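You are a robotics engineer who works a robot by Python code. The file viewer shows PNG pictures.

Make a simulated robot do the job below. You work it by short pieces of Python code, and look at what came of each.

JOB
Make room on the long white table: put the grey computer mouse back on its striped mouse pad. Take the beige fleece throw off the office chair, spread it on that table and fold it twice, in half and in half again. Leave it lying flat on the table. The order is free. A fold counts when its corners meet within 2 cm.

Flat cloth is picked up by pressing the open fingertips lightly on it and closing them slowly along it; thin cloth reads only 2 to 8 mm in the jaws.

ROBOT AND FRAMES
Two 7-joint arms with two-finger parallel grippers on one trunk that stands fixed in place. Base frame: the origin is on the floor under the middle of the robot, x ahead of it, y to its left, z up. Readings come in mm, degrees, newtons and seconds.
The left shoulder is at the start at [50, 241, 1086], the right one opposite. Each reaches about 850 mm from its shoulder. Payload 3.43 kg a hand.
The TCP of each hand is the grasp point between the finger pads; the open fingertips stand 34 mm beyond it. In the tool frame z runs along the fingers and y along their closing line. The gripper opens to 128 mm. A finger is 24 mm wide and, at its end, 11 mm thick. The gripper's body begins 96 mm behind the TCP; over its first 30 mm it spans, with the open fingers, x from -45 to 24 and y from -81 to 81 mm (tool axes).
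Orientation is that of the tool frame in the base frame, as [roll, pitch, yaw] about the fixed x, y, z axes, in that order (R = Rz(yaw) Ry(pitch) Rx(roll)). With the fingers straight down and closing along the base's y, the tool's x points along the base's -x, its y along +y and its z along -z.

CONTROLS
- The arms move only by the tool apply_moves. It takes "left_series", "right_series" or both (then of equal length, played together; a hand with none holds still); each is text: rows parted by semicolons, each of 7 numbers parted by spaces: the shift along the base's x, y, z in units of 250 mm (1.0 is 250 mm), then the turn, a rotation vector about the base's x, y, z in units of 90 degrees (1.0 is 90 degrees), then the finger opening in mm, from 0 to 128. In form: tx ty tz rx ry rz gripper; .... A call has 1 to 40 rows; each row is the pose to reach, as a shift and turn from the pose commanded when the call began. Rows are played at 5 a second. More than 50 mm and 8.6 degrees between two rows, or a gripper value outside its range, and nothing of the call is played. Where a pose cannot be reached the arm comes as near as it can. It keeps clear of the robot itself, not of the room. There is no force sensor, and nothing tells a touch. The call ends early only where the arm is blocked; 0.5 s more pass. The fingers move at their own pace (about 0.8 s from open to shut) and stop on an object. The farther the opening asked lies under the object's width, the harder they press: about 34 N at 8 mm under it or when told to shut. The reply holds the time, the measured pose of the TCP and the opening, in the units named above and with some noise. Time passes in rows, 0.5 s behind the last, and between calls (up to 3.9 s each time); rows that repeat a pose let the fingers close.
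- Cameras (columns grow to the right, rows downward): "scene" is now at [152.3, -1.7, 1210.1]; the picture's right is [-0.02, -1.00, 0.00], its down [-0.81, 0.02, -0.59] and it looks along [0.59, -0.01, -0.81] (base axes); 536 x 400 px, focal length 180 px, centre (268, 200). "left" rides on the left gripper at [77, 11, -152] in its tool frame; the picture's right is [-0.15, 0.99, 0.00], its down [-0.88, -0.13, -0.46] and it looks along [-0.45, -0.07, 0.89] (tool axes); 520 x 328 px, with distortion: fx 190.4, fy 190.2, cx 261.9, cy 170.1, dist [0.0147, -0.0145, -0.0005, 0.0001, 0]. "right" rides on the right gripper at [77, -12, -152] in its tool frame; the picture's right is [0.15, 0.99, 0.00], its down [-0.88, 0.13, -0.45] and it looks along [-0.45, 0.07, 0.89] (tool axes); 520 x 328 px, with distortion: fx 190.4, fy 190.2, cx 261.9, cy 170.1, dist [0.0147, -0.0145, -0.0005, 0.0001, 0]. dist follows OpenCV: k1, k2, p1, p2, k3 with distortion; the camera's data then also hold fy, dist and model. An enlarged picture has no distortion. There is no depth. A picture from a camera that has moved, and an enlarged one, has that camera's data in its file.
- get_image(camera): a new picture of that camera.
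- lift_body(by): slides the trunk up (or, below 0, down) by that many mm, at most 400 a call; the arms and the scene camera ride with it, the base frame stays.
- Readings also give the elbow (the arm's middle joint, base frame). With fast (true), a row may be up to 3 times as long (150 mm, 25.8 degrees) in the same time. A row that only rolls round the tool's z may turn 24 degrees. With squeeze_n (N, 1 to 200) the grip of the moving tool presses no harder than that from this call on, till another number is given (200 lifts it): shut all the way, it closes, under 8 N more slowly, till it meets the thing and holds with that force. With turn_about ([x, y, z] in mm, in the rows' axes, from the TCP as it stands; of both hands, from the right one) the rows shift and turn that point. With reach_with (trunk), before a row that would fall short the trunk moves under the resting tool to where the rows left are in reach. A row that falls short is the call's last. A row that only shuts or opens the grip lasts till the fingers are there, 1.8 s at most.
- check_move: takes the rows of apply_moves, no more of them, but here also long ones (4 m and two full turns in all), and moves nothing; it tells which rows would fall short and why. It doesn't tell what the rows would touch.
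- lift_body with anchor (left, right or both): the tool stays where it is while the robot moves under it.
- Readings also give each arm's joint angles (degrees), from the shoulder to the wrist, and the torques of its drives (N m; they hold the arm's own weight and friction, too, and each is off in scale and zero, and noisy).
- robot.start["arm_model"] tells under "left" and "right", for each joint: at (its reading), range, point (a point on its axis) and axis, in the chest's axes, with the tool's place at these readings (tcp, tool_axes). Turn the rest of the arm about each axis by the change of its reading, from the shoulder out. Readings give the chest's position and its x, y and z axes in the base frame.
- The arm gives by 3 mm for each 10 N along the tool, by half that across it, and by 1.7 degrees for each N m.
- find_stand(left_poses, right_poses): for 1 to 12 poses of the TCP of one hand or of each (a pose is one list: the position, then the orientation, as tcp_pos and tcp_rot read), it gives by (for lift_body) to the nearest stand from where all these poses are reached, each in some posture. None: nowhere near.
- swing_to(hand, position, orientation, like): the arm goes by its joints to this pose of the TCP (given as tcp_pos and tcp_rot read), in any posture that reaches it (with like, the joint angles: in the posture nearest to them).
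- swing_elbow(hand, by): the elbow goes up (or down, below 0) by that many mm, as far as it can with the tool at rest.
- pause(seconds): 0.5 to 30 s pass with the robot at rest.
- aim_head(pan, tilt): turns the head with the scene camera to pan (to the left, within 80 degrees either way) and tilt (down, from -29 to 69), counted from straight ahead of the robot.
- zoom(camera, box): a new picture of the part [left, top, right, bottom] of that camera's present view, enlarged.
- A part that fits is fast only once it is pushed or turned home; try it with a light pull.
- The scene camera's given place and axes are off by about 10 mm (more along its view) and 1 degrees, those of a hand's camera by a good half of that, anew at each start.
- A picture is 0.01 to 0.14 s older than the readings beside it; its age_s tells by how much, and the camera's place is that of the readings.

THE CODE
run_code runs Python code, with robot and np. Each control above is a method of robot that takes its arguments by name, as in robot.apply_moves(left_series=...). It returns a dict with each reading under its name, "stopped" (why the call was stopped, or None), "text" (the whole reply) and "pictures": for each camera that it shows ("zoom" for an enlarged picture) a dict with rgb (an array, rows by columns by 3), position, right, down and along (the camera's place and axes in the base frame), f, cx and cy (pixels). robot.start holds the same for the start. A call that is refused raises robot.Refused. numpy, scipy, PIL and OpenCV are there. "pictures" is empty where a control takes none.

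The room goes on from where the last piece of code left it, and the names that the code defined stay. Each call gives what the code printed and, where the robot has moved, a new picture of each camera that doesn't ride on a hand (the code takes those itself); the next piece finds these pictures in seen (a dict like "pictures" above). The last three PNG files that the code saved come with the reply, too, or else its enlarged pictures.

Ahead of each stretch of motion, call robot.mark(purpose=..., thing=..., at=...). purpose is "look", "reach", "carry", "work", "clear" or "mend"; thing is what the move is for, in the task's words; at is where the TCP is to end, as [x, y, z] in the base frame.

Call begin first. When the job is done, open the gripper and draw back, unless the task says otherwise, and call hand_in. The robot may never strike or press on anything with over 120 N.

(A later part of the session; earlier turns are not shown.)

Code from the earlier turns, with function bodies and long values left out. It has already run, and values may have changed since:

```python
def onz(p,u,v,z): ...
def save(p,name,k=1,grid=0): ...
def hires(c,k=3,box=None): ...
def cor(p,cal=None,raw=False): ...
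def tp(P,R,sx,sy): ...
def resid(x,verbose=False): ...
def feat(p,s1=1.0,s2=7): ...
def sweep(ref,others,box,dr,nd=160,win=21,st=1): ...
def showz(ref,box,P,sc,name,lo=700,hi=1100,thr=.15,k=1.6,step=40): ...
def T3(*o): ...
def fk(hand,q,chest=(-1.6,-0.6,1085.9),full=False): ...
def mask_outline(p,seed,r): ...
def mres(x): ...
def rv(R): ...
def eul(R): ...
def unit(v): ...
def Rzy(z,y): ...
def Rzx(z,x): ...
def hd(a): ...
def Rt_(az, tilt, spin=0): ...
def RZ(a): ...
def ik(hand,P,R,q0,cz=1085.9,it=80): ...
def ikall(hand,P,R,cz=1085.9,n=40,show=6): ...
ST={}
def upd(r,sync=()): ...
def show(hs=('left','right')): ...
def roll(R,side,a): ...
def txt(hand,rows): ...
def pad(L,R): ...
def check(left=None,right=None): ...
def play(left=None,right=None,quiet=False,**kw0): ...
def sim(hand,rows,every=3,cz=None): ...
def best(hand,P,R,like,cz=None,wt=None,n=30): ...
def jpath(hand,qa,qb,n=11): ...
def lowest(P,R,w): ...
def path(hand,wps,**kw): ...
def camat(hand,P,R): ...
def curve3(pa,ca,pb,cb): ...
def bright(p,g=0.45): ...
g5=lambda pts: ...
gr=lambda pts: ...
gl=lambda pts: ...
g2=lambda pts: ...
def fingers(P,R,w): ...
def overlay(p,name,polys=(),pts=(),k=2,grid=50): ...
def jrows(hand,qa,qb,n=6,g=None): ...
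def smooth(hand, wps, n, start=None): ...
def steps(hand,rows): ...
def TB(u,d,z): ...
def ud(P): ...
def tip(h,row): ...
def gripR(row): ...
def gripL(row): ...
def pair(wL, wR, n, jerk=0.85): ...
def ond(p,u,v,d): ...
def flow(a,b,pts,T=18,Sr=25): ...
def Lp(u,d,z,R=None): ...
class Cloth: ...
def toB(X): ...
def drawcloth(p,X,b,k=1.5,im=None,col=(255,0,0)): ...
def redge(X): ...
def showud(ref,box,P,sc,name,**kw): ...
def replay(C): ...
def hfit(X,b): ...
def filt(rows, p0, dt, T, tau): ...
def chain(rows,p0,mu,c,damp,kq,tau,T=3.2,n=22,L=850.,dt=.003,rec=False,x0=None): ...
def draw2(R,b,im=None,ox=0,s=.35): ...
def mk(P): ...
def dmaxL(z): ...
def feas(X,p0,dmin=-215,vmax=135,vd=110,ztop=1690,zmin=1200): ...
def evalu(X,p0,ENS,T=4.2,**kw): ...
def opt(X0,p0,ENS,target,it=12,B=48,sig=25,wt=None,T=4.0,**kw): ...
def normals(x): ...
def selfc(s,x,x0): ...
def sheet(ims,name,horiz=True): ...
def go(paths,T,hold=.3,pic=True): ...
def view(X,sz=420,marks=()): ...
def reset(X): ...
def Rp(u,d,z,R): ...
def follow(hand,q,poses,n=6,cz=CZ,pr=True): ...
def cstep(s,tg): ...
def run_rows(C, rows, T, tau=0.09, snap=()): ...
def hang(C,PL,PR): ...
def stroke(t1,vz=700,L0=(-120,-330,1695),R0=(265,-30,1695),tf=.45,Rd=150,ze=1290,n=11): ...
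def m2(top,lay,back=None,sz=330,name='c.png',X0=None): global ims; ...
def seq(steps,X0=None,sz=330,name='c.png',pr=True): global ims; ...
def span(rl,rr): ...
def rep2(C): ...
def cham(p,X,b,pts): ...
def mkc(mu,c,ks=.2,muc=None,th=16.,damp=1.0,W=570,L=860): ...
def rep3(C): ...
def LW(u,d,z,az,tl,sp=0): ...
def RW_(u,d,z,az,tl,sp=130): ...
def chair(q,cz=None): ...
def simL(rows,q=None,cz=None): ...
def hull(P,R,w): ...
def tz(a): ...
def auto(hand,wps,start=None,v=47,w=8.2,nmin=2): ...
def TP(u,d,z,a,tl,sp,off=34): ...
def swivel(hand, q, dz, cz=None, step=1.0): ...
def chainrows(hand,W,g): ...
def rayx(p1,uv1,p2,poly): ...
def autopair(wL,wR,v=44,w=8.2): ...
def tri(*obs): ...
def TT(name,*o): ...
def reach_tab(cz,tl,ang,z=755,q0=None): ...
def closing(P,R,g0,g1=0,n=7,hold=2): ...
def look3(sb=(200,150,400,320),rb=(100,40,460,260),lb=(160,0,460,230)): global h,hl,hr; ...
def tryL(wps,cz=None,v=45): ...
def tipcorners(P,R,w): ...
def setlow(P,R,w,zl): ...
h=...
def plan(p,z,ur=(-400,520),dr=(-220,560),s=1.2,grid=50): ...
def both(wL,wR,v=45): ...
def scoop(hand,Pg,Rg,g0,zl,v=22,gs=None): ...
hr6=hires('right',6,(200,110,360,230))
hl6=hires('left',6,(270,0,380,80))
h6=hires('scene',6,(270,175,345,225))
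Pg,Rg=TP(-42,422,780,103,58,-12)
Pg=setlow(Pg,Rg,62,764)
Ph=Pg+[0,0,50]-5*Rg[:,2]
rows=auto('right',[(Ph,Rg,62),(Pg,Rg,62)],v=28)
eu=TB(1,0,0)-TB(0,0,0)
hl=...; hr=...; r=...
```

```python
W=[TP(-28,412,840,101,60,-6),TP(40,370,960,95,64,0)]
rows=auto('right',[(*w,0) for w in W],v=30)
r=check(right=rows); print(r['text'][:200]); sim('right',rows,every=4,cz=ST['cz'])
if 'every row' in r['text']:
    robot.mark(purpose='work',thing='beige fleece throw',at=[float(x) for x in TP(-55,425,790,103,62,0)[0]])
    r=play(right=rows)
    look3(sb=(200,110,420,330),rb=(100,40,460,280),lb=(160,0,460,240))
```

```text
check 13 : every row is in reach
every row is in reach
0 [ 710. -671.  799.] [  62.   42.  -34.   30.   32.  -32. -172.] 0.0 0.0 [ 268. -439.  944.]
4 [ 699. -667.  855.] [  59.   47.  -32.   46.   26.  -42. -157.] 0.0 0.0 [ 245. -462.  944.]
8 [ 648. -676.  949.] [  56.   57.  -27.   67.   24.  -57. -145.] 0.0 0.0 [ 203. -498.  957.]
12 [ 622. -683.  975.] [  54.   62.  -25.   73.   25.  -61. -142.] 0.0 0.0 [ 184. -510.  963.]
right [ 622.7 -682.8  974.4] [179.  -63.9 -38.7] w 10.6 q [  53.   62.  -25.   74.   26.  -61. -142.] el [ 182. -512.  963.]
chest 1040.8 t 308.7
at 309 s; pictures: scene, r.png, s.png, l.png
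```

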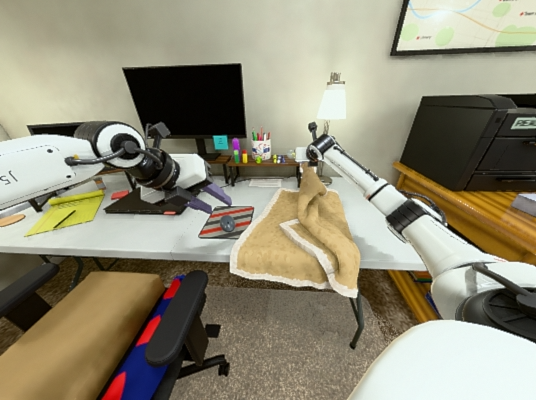

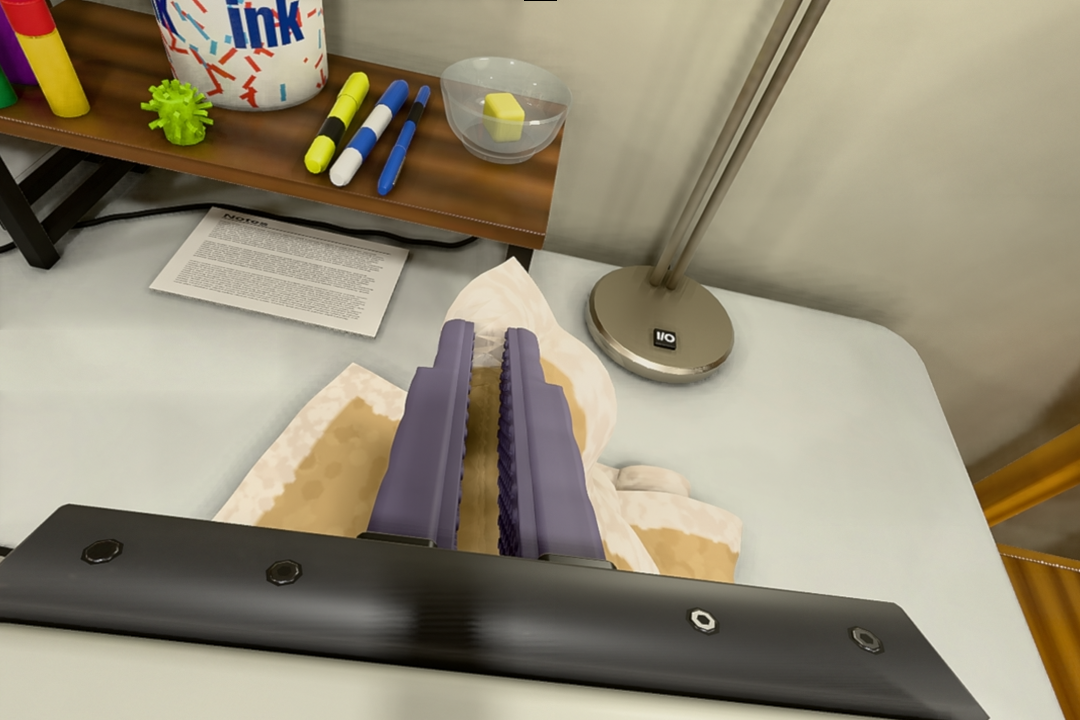

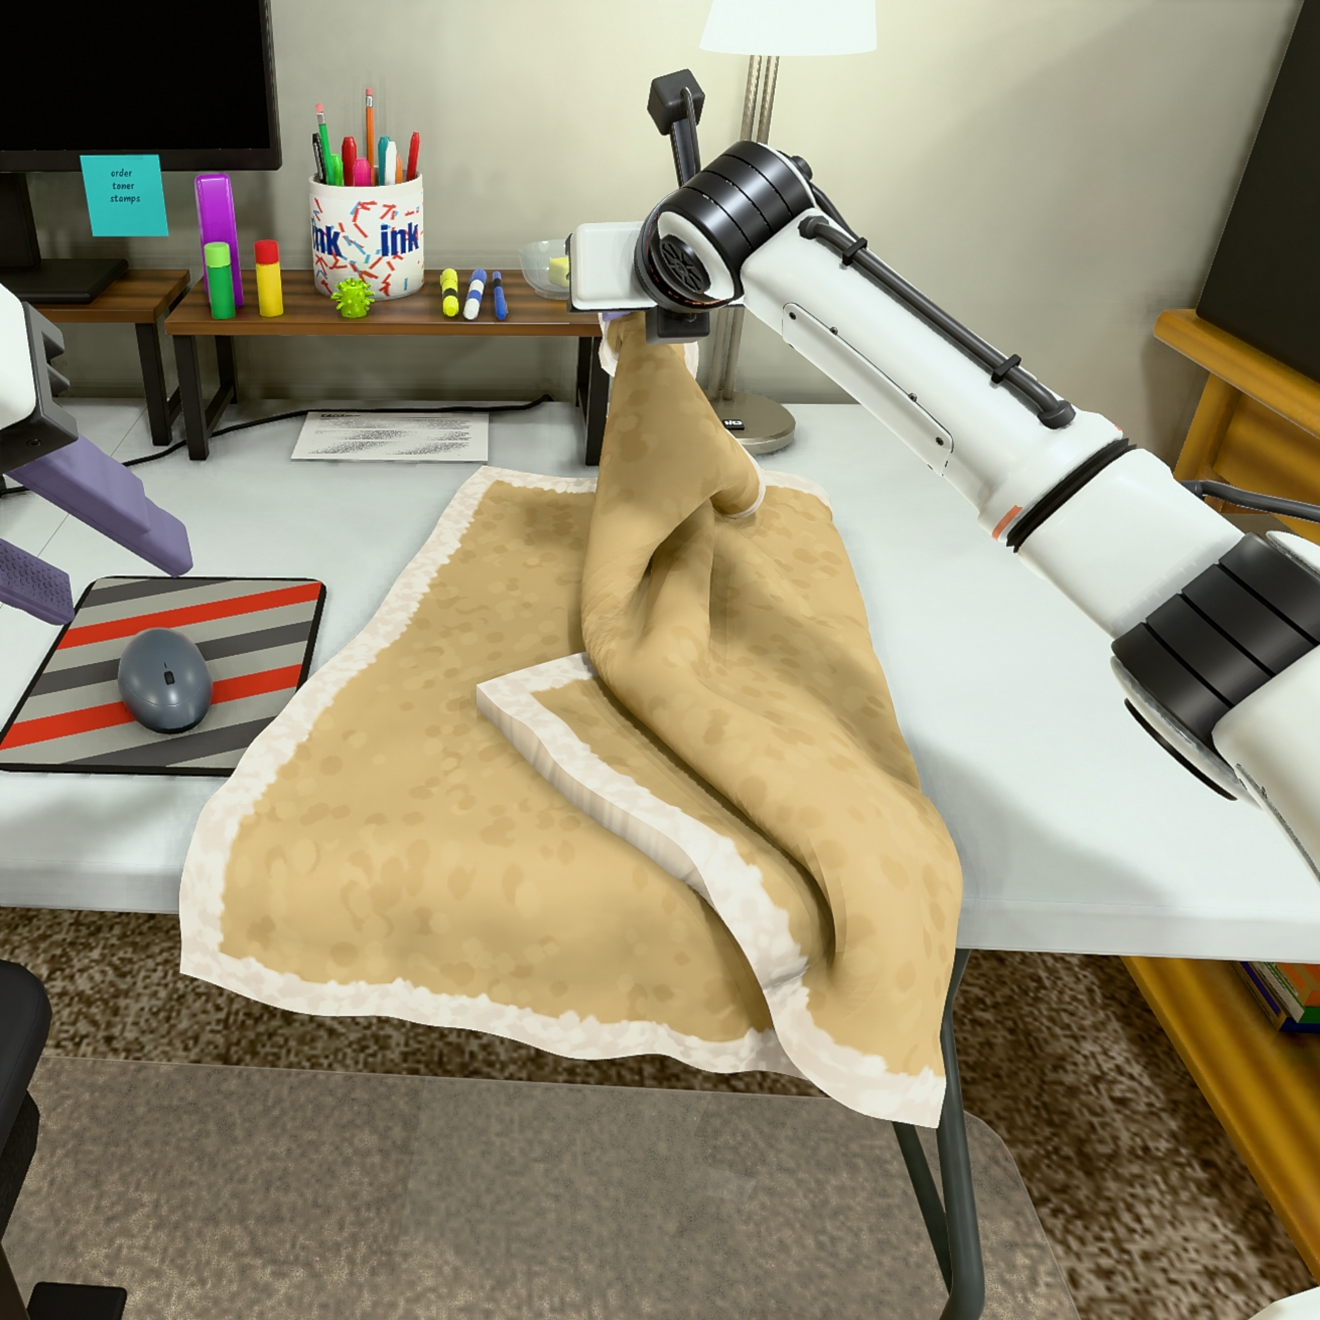

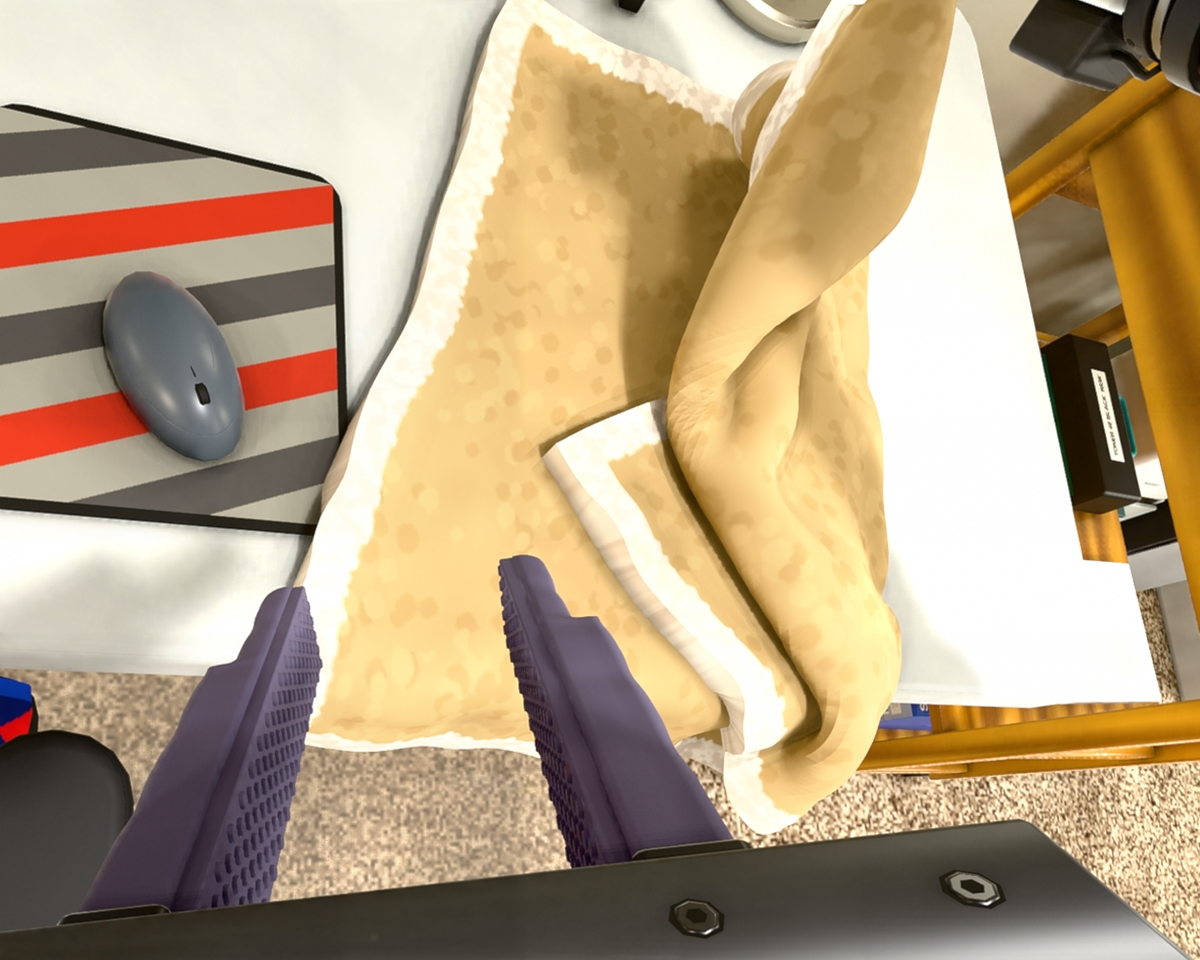

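```python
W=[TP(150,305,1095,88,70,0),TP(265,245,1180,82,74,0)]
rows=auto('right',[(*w,0) for w in W],v=32)
r=check(right=rows); print(r['text'][:200]); sim('right',rows,every=4,cz=ST['cz'])
if 'every row' in r['text']:
    r=play(right=rows)
    look3(sb=(210,90,430,330),rb=(100,40,460,280),lb=(200,0,500,240))
```

```text
check 19 : every row is in reach
every row is in reach
0 [ 621. -683.  977.] [  54.   62.  -25.   74.   25.  -62. -142.] 0.0 0.0 [ 183. -511.  964.]
4 [ 596. -688. 1008.] [  53.   66.  -23.   79.   27.  -65. -141.] 0.0 0.0 [ 167. -521.  974.]
8 [ 523. -705. 1086.] [  50.   78.  -17.   89.   32.  -72. -138.] 0.0 0.0 [ 116. -543. 1010.]
12 [ 432. -730. 1158.] [  46.  102.  -19.   96.   47.  -67. -129.] 0.0 0.0 [  20. -546. 1095.]
16 [ 385. -745. 1186.] [  52.  110.  -26.   97.   52.  -65. -130.] 0.1 0.0 [ -19. -535. 1116.]
18 [ 378. -747. 1189.] [  53.  111.  -26.   97.   53.  -64. -130.] 0.0 0.0 [ -24. -534. 1118.]
right [ 377.4 -746.6 1188.3] [179.3 -73.9 -52. ] w 10.5 q [  54.  112.  -28.   98.   53.  -64. -130.] el [ -27. -531. 1117.]
chest 1040.8 t 313.2
at 315 s; pictures: scene, r.png, s.png, l.png
```

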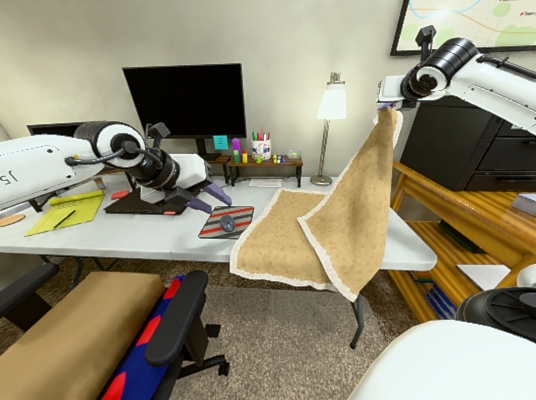

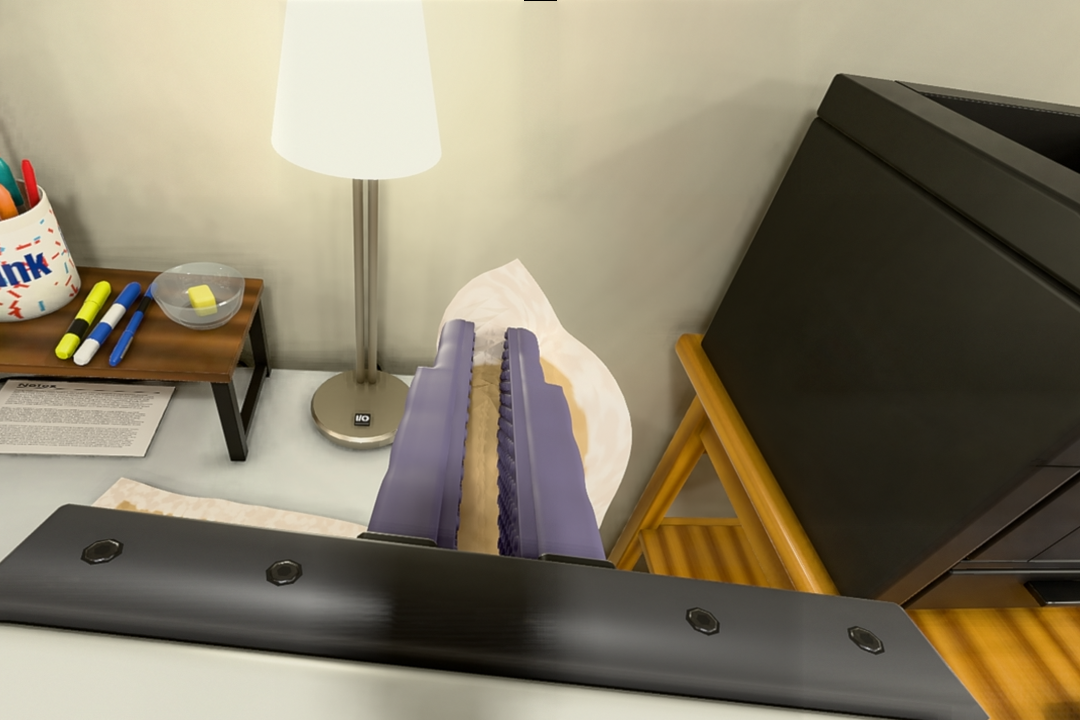

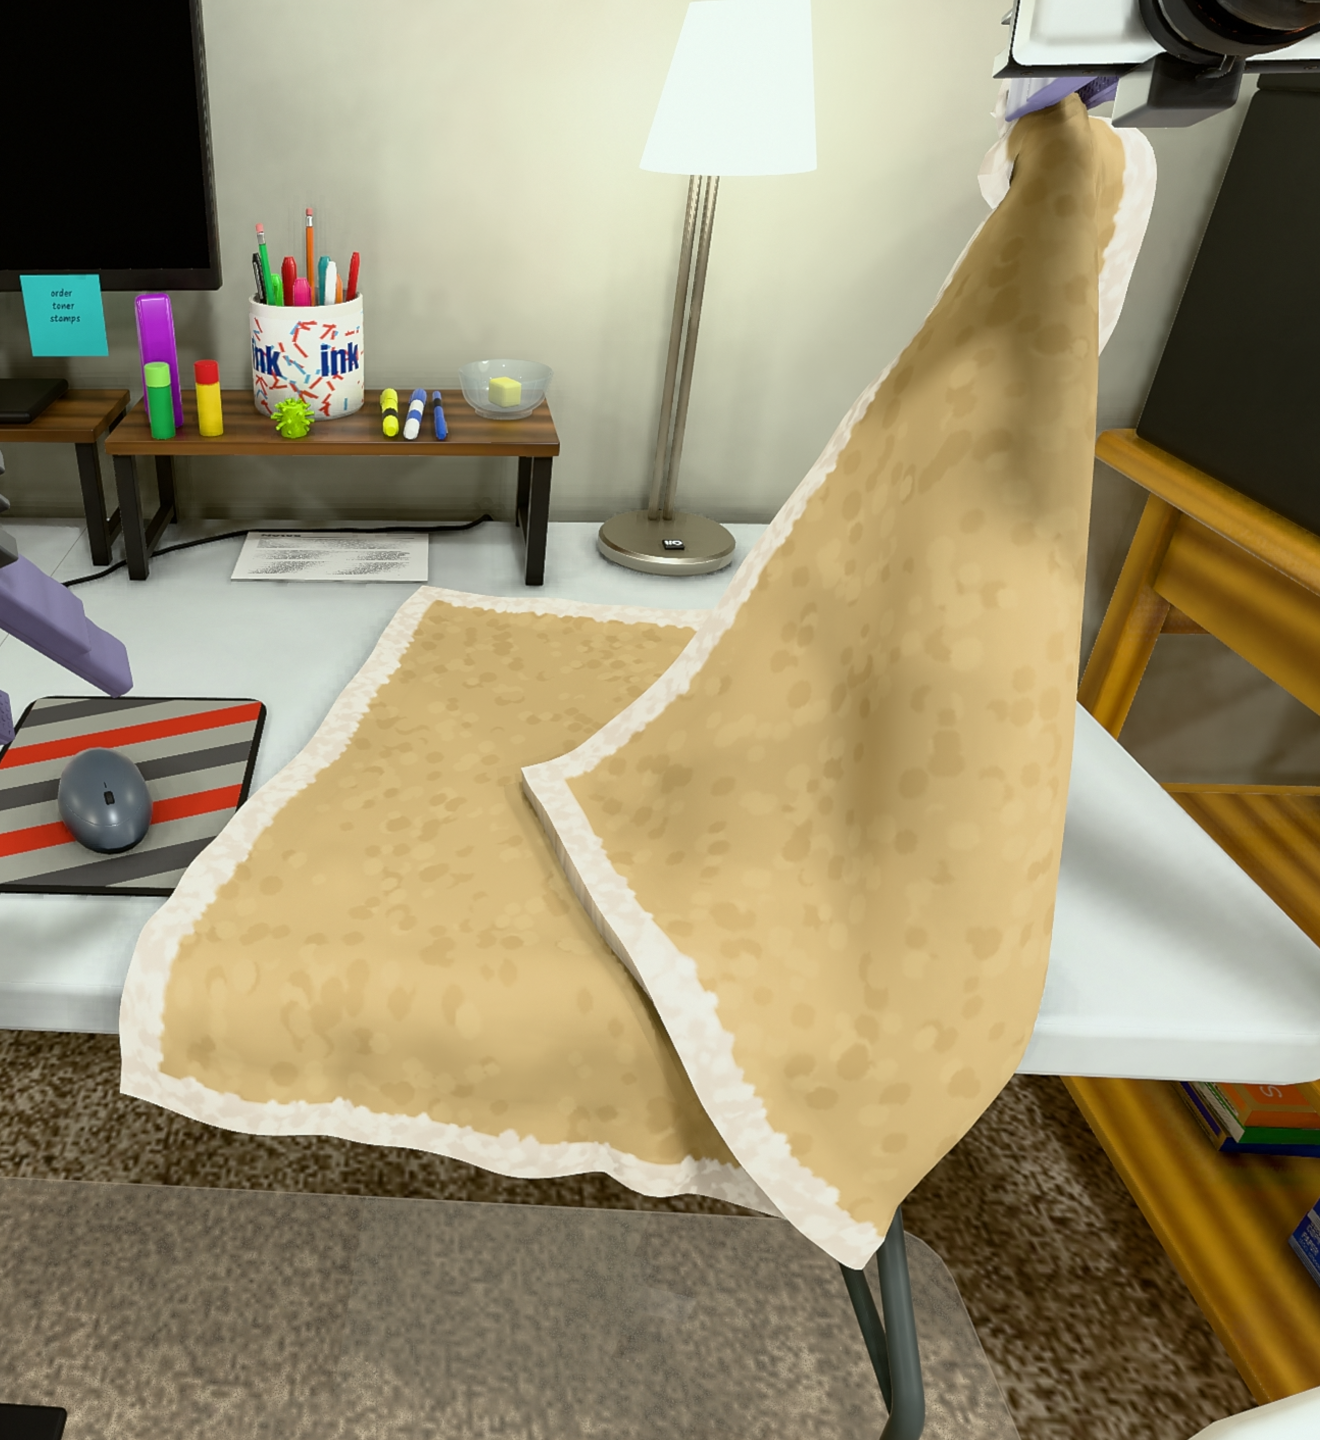

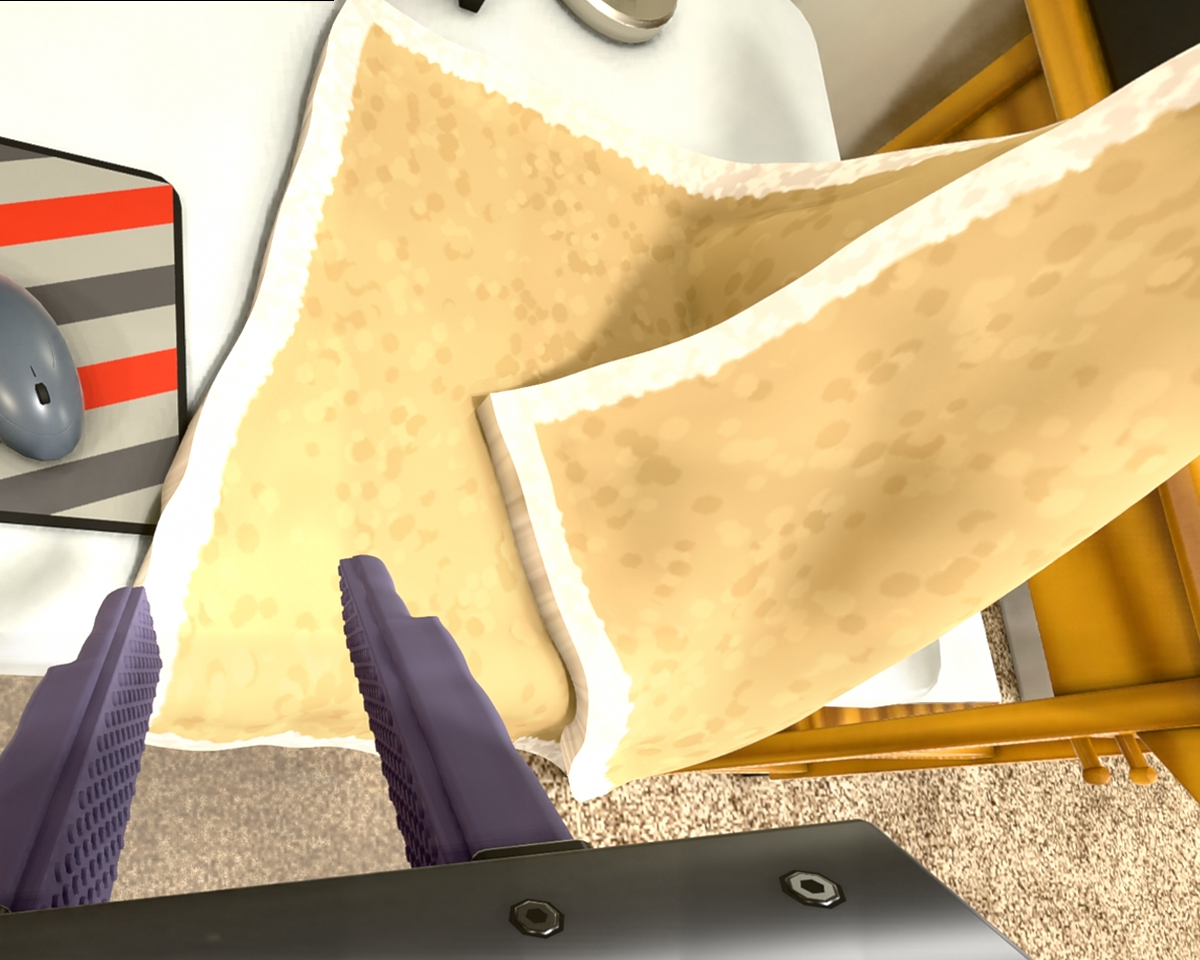

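```python
B0=np.array([-63,505.]); e1=np.array([0.96,-0.28]); e2=np.array([-0.28,-0.96])
def XL(x,l): return B0+x*e1+l*e2
W=[TP(*XL(470,110),1085,74,70,0),TP(*XL(440,65),985,76,66,0),TP(*XL(320,50),885,84,62,0),TP(*XL(235,48),815,90,60,0)]
rows=auto('right',[(*w,0) for w in W],v=32)
r=check(right=rows); print(r['text'][:200]); sim('right',rows,every=4,cz=ST['cz'])
if 'every row' in r['text']:
    robot.mark(purpose='work',thing='beige fleece throw',at=[float(x) for x in W[-1][0]])
    r=play(right=rows)
    look3(sb=(210,150,430,330),rb=(100,40,460,280),lb=(200,0,500,240))
```

```text
check 30 : every row is in reach
every row is in reach
0 [ 377. -748. 1188.] [  54.  111.  -27.   97.   53.  -64. -130.] 0.1 0.0 [ -25. -534. 1117.]
4 [ 364. -763. 1176.] [  56.  113.  -32.   97.   53.  -62. -130.] 0.0 0.0 [ -36. -531. 1118.]
8 [ 339. -803. 1135.] [  60.  116.  -43.   95.   53.  -56. -127.] 0.0 0.0 [ -52. -526. 1116.]
12 [ 351. -845. 1045.] [  59.  112.  -56.   88.   47.  -48. -120.] 0.0 0.0 [ -32. -536. 1102.]
16 [ 428. -840.  951.] [  57.   99.  -60.   79.   42.  -42. -118.] 0.0 0.0 [  29. -551. 1065.]
20 [ 504. -805.  888.] [  56.   86.  -60.   71.   38.  -40. -119.] 0.0 0.0 [  87. -550. 1027.]
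24 [ 547. -784.  848.] [  56.   78.  -61.   65.   37.  -37. -121.] 0.0 0.0 [ 122. -541. 1003.]
28 [ 562. -776.  834.] [  56.   75.  -61.   62.   36.  -36. -122.] 0.0 0.0 [ 136. -536.  994.]
29 [ 564. -775.  832.] [  56.   74.  -61.   61.   36.  -36. -122.] 0.0 0.0 [ 137. -536.  993.]
!! right off by [-2.3  0.8 -2.5] 0.4
right [ 561.6 -774.1  829.5] [179.3 -60.2 -44.4] w 10.6 q [  57.   75.  -63.   62.   36.  -36. -120.] el [ 135. -537.  996.]
chest 1040.5 t 321.1
at 321 s; pictures: scene, r.png, s.png, l.png
```

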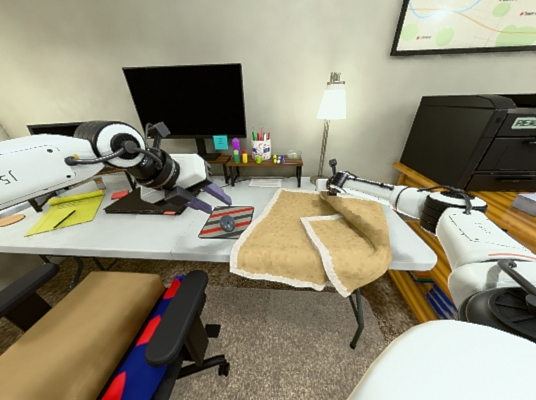

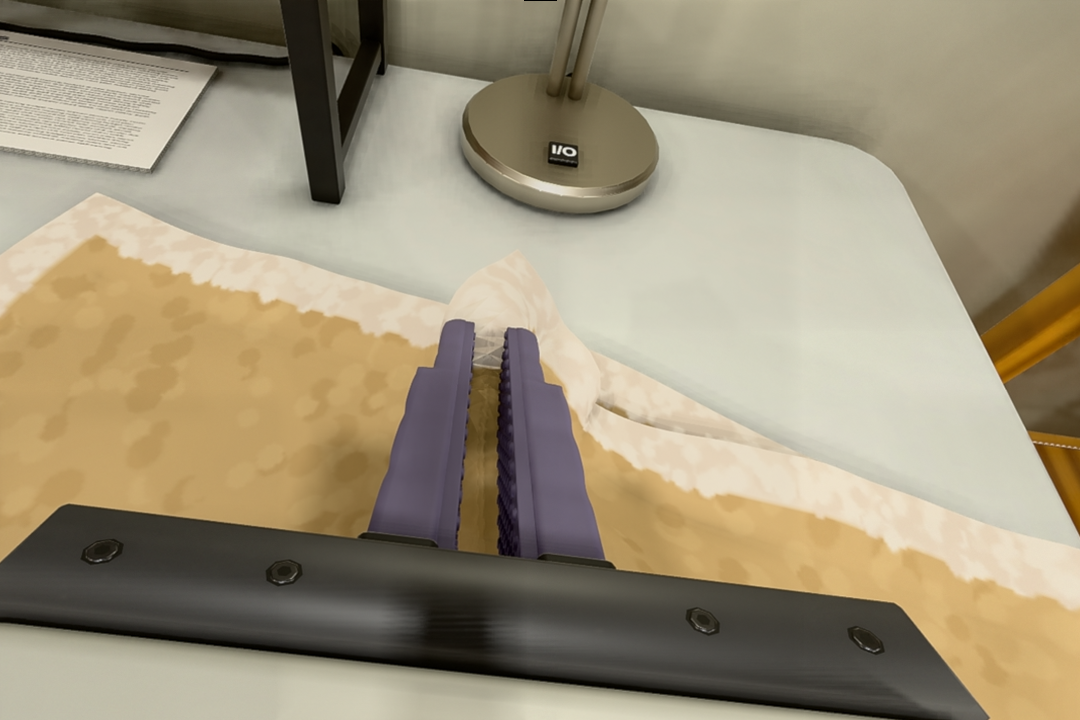

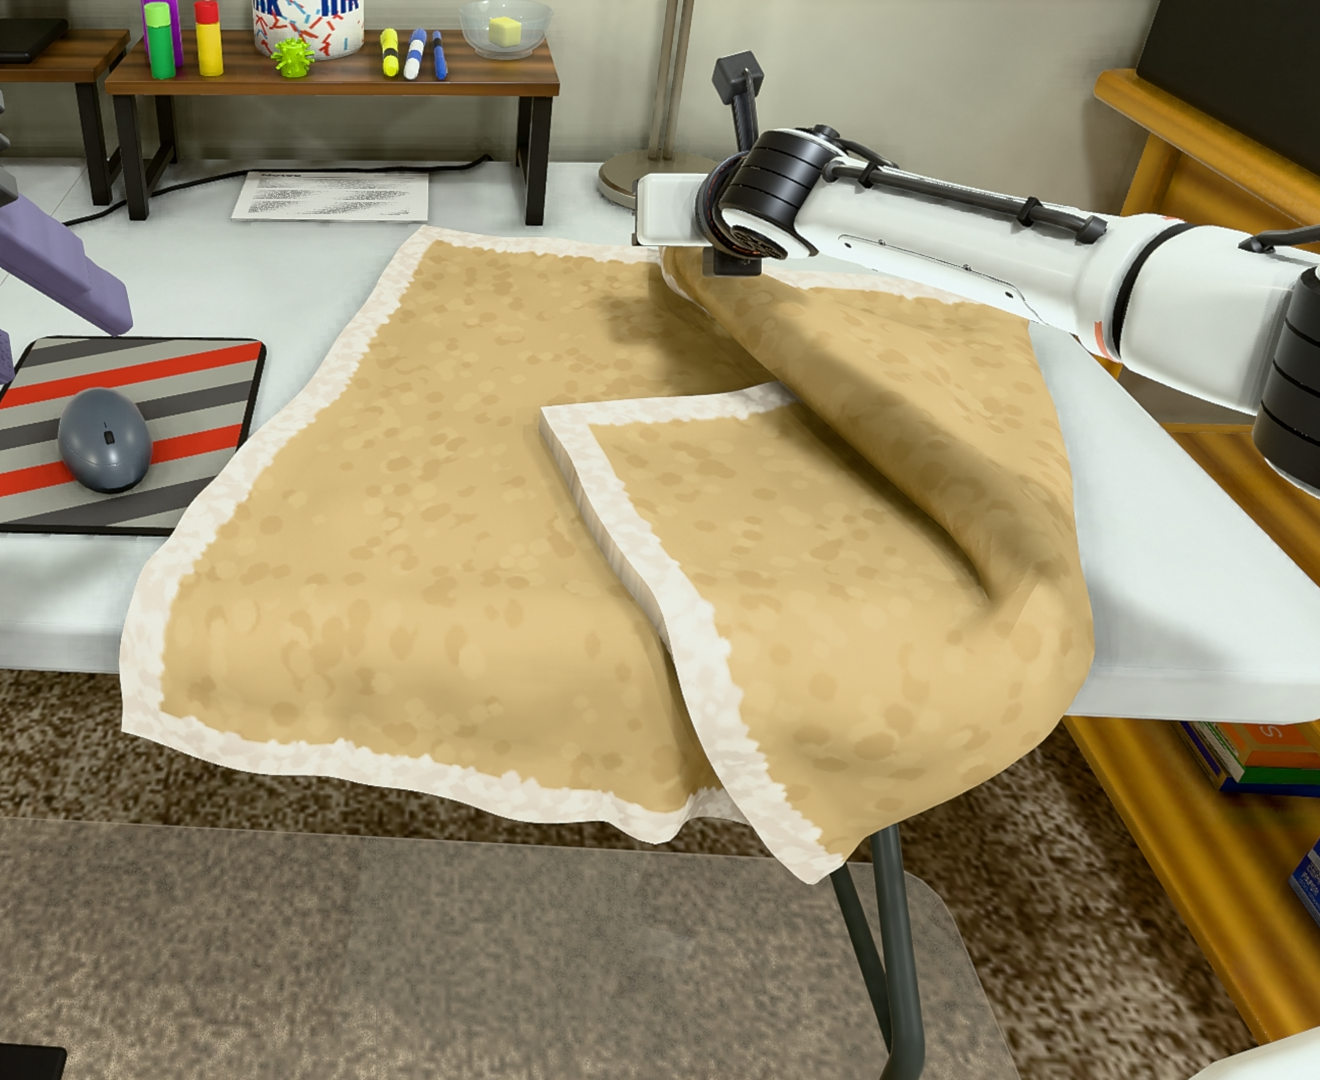

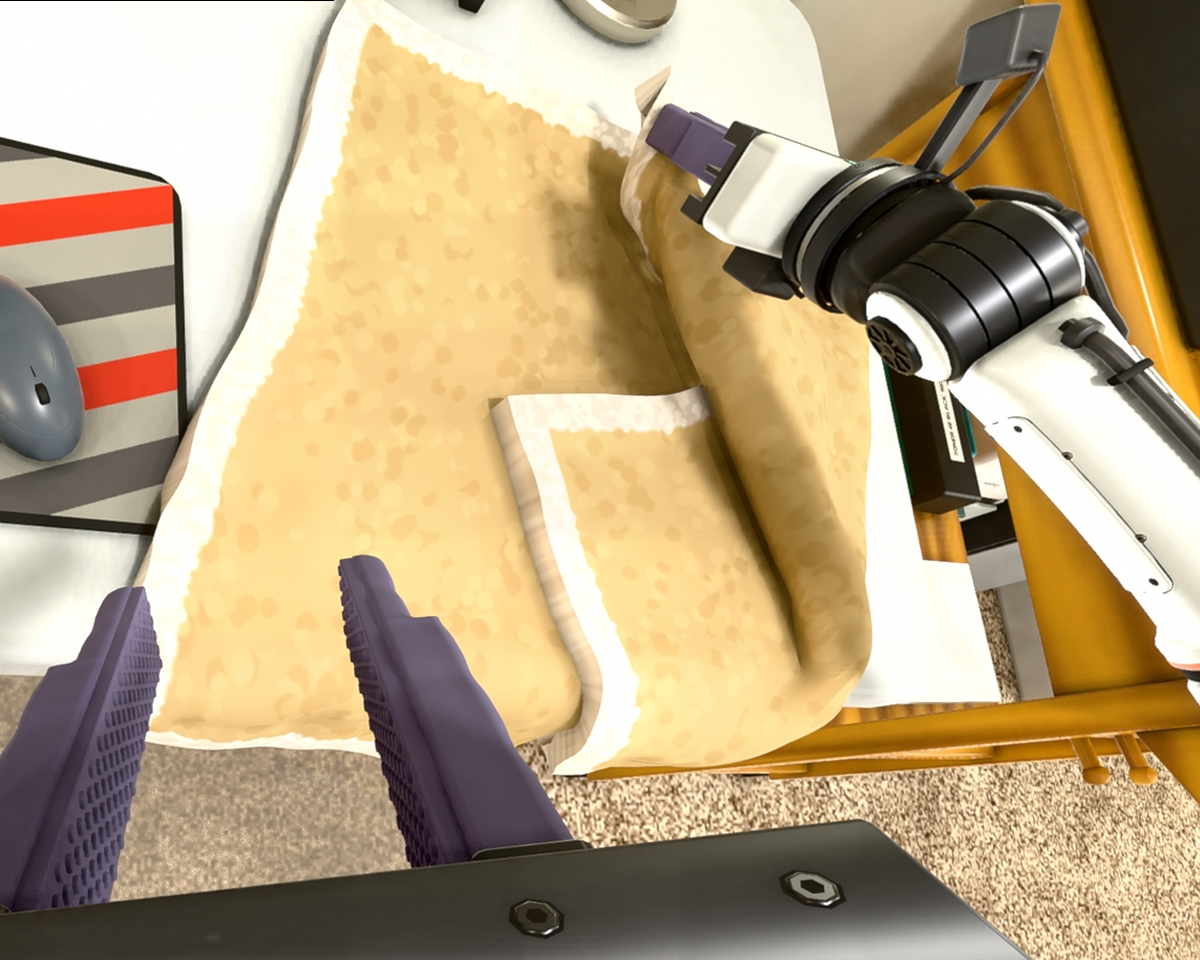

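```python
W0=TP(*XL(175,50),785,95,59,0)
rows=auto('right',[(*W0,0)],v=24)+[(*W0,56.)]
r=check(right=rows); print(r['text'][:200])
if 'every row' in r['text']:
    robot.mark(purpose='work',thing='beige fleece throw',at=[float(x) for x in W0[0]])
    r=play(right=rows)
    robot.mark(purpose='clear',thing='beige fleece throw',at=[float(x) for x in W0[0]+[0,0,160]])
    r=robot.lift_body(by=160); upd(r,('left','right')); show()
    look3(sb=(210,190,430,360),rb=(100,100,460,300),lb=(200,20,500,280))
```

```text
check 6 : every row is in reach
every row is in reach
right [ 613.4 -746.   801.7] [179.3 -59.1 -39.4] w 56.2 q [  59.   65.  -64.   52.   39.  -31. -129.] el [ 181. -516.  973.]
chest 1040.5 t 323.1
left [ 541.9 -211.3 1141.5] [152.  -32.9 -23.3] w 49.9 q [106.  -3. -92.  63. -73.  52.  35.] el [ 344.  203. 1287.]
right [ 613.7 -745.4  961.8] [179.2 -58.9 -39.5] w 56.2 q [  59.   65.  -64.   52.   39.  -31. -129.] el [ 181. -515. 1133.]
chest 1200.1 t 325.8
at 326 s; pictures: scene, r.png, s.png, l.png
```

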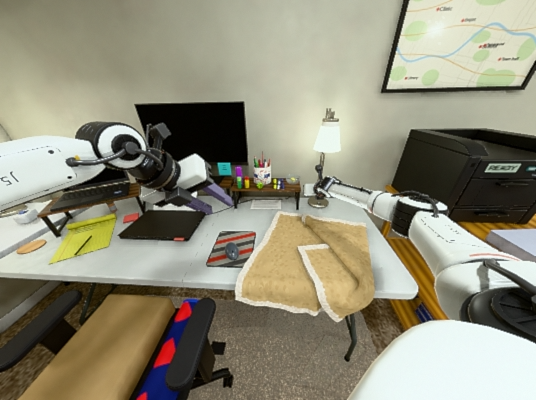

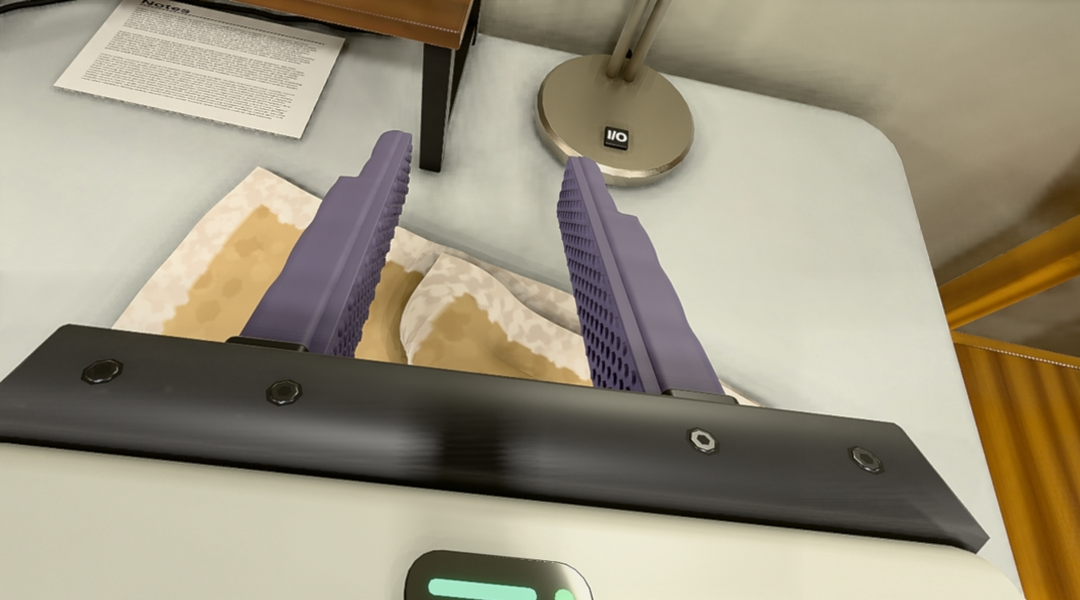

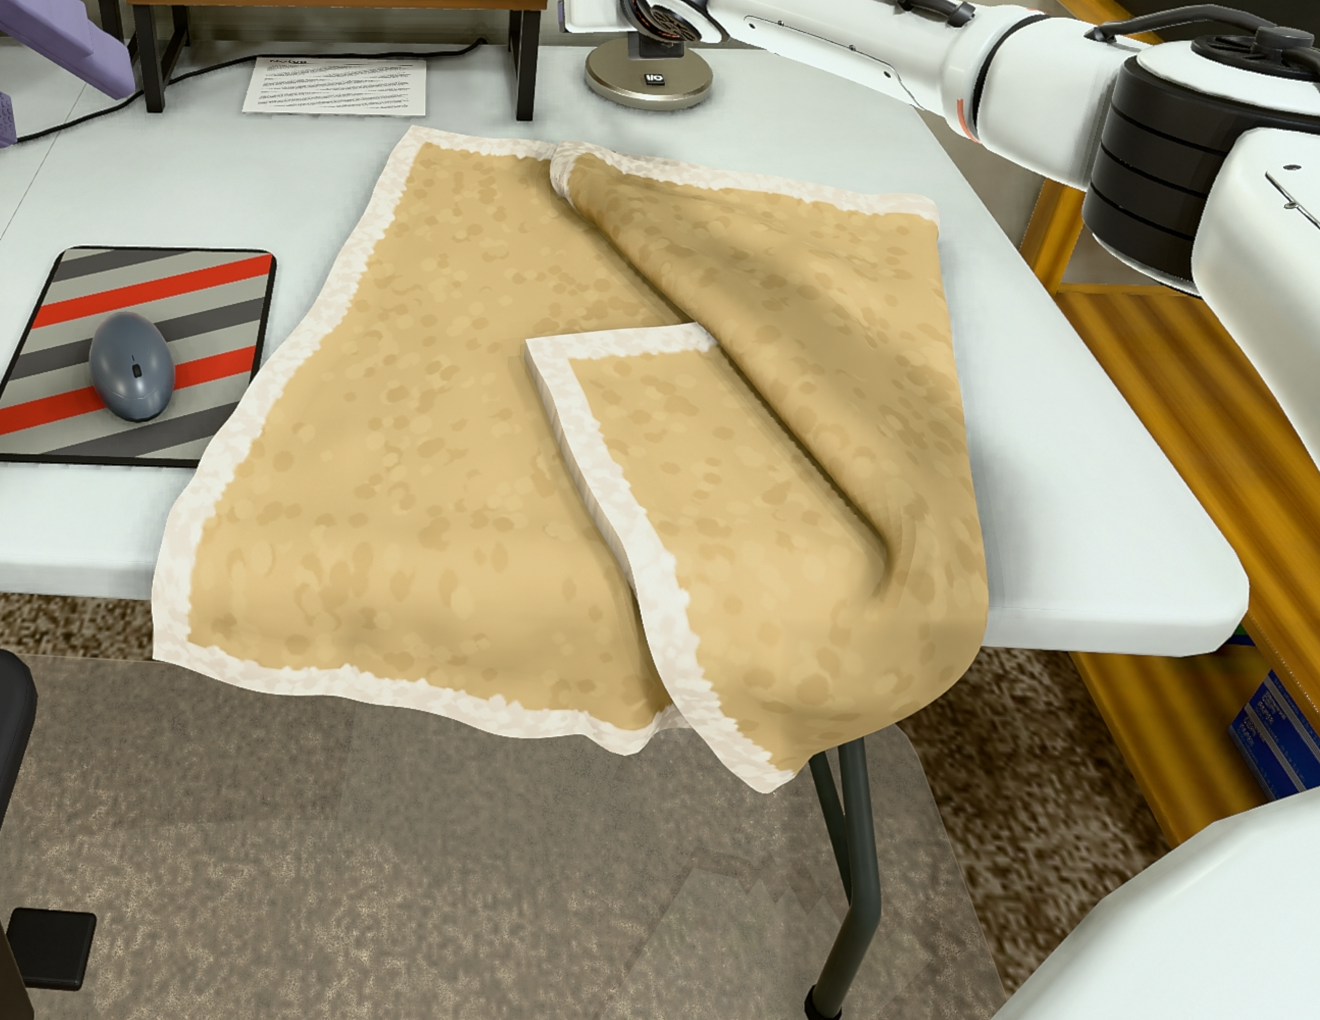

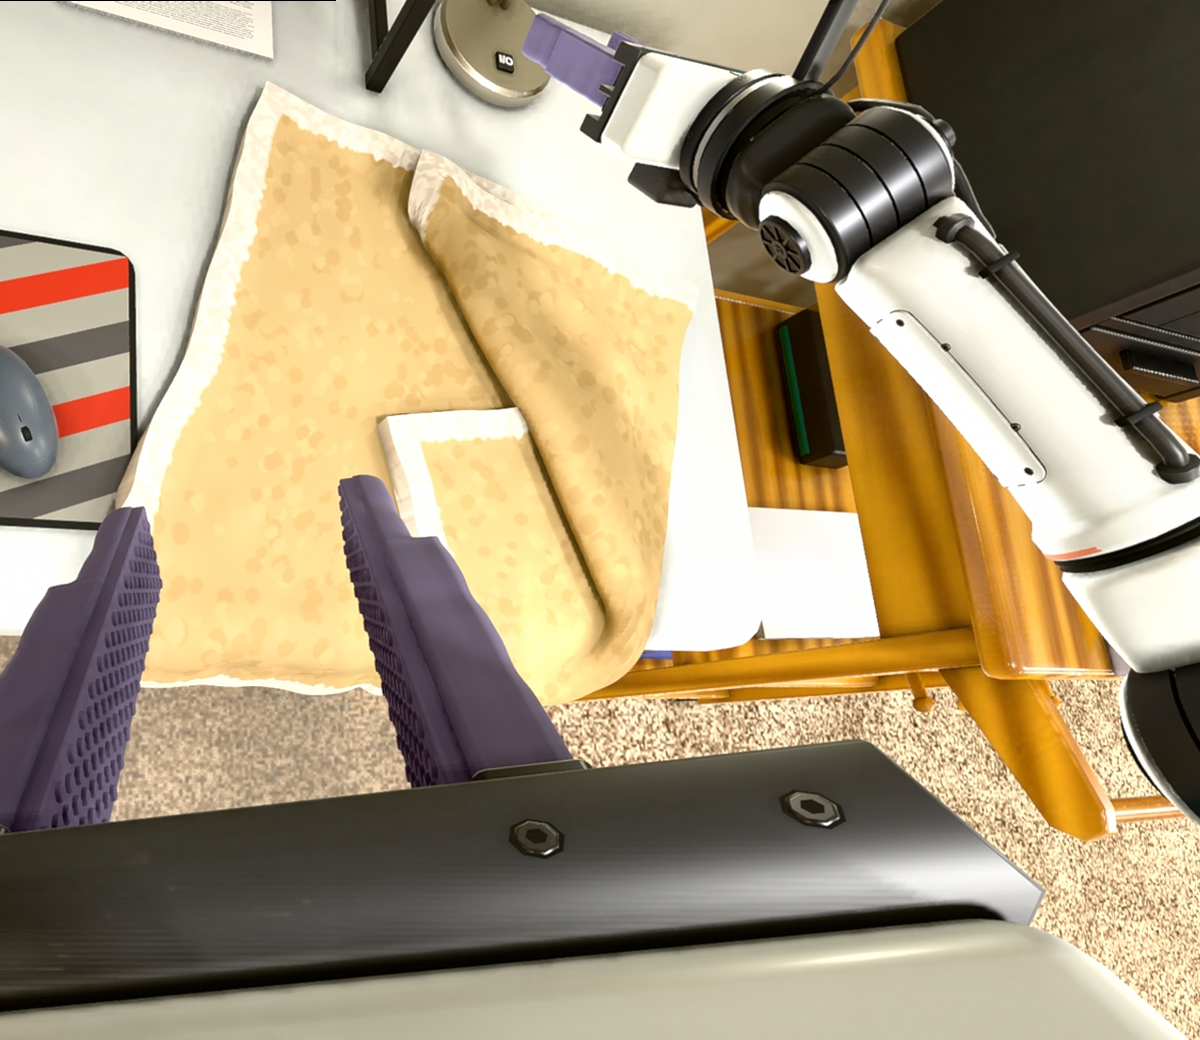

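```python
TT('D',(h,526,340),(hl,385,416))
TT('D inner',(h,568,359),(hl,422,441))
TT('B',(h,412,126),(hl,267,82),(hr,258,167))
TT('A',(h,563,143),(hl,423,150),(hr,443,252))
print('hem',[np.round(ud(onz(cor(h),u,v,775)))[:2] for u,v in [(526,340),(548,390),(570,440),(600,500),(630,555)]])
print('C rays',[np.round(ud(onz(cor(h),153,658,z))) for z in (700,715,730)])
h7=hires('scene',6,(225,280,275,320)); h7['cam']='scene'
Wh=TP(22,135,850,114,45,-10)
rows=auto('right',[(*TP(60,300,945,104,52,-5),66),(*Wh,66)],v=42)
r=check(right=rows); print(r['text'][:200]); sim('right',rows,every=3,cz=ST['cz'])
q=follow('right',ST['right']['q'],[Wh,TP(22,135,775,114,45,-10),TP(-80,40,900,135,48,-15),TP(-195,-45,775,160,50,-20)],8,ST['cz'])
```

```text
D [ 20. 188. 768.] [0.2 0.2]
D inner [ 49. 166. 773.] [1.4 1.4]
B [-73. 503. 759.] [1.3 1.  0.6]
A [ 74. 458. 772.] [2.2 1.5 1.9]
hem [array([ 18., 181.]), array([ 31., 132.]), array([41., 87.]), array([55., 40.]), array([68.,  0.])]
C rays [array([-229.,  -35.,  700.]), array([-225.,  -44.,  715.]), array([-221.,  -53.,  730.])]
check 14 : every row is in reach
every row is in reach
0 [ 612. -742.  962.] [  59.   66.  -64.   53.   39.  -32. -129.] 0.0 0.0 [ 177. -517. 1135.]
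3 [ 590. -705.  965.] [  57.   73.  -65.   68.   40.  -36. -127.] 0.0 0.0 [ 142. -534. 1149.]
6 [ 537. -617.  959.] [  53.   86.  -67.   94.   43.  -41. -125.] 0.0 0.0 [  86. -550. 1182.]
9 [ 489. -543.  906.] [  47.   90.  -72.  108.   32.  -41. -114.] 0.0 0.0 [  67. -552. 1191.]
12 [ 471. -517.  877.] [  44.   89.  -74.  111.   25.  -40. -109.] 0.1 0.0 [  69. -551. 1187.]
13 [ 470. -515.  874.] [  44.   89.  -75.  112.   24.  -40. -108.] 0.0 0.0 [  69. -551. 1186.]
   [  41   89  -71  112   24  -40 -108] 0.0 0.0 el [ 341. -144. 1186.] wr [ 100.  -39. 1041.]
   [ 35  81 -75 102  10 -37 -97] 0.0 0.0 el [ 320. -133. 1147.] wr [100. -39. 966.]
   [  44   89  -70  127   26  -41 -126] 0.0 0.0 el [ 340. -143. 1187.] wr [  62. -102. 1081.]
   [  39   66  -79  109    9  -24 -138] 0.0 0.0 el [ 264. -117. 1090.] wr [  -1. -116.  949.]
at 326 s; pictures: scene, 1490_zoom.png
```

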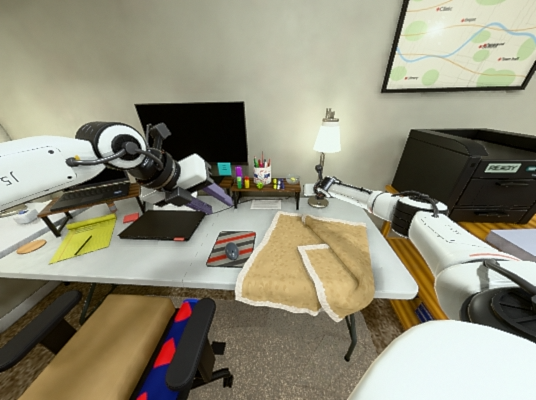

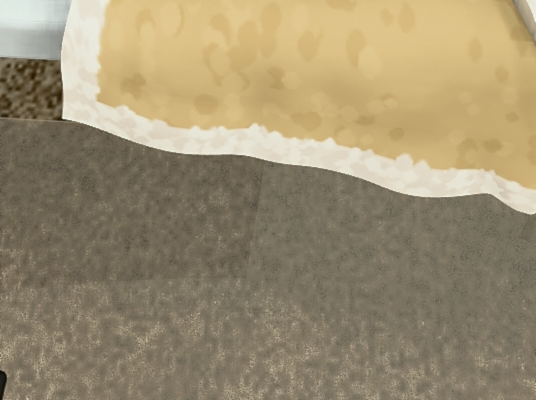

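```python
Pg,Rg=TP(44,166,775,106,45,-7); Pg=setlow(Pg,Rg,62,760)
Ph=Pg+[0,0,50]-15*Rg[:,2]
rows=auto('right',[(*TP(70,290,935,102,52,-5),62),(Ph,Rg,62)],v=42)
r=check(right=rows); print(r['text'][:200])
print(np.round([ud(x) for x in tipcorners(Pg,Rg,62)]).tolist())
if 'every row' in r['text']:
    robot.mark(purpose='reach',thing='beige fleece throw',at=[float(x) for x in Pg])
    r=play(right=rows)
    hr=hires('right',4,(130,60,400,250)); hr['cam']='right'
    overlay(hr,'r.png',fingers(Pg,Rg,62),(),1,0)
```

```text
check 13 : every row is in reach
every row is in reach
[[19.0, 147.0, 761.0], [9.0, 143.0, 760.0], [77.0, 169.0, 766.0], [87.0, 173.0, 767.0], [11.0, 163.0, 778.0], [1.0, 159.0, 777.0], [69.0, 185.0, 783.0], [79.0, 189.0, 784.0]]
right [ 466.8 -543.4  856.1] [173.  -44.9 -18.7] w 62.0 q [ 40.  87. -72. 108.  21. -43. -98.] el [  76. -550. 1181.]
chest 1200.1 t 328.8
at 329 s; pictures: scene, r.png
```

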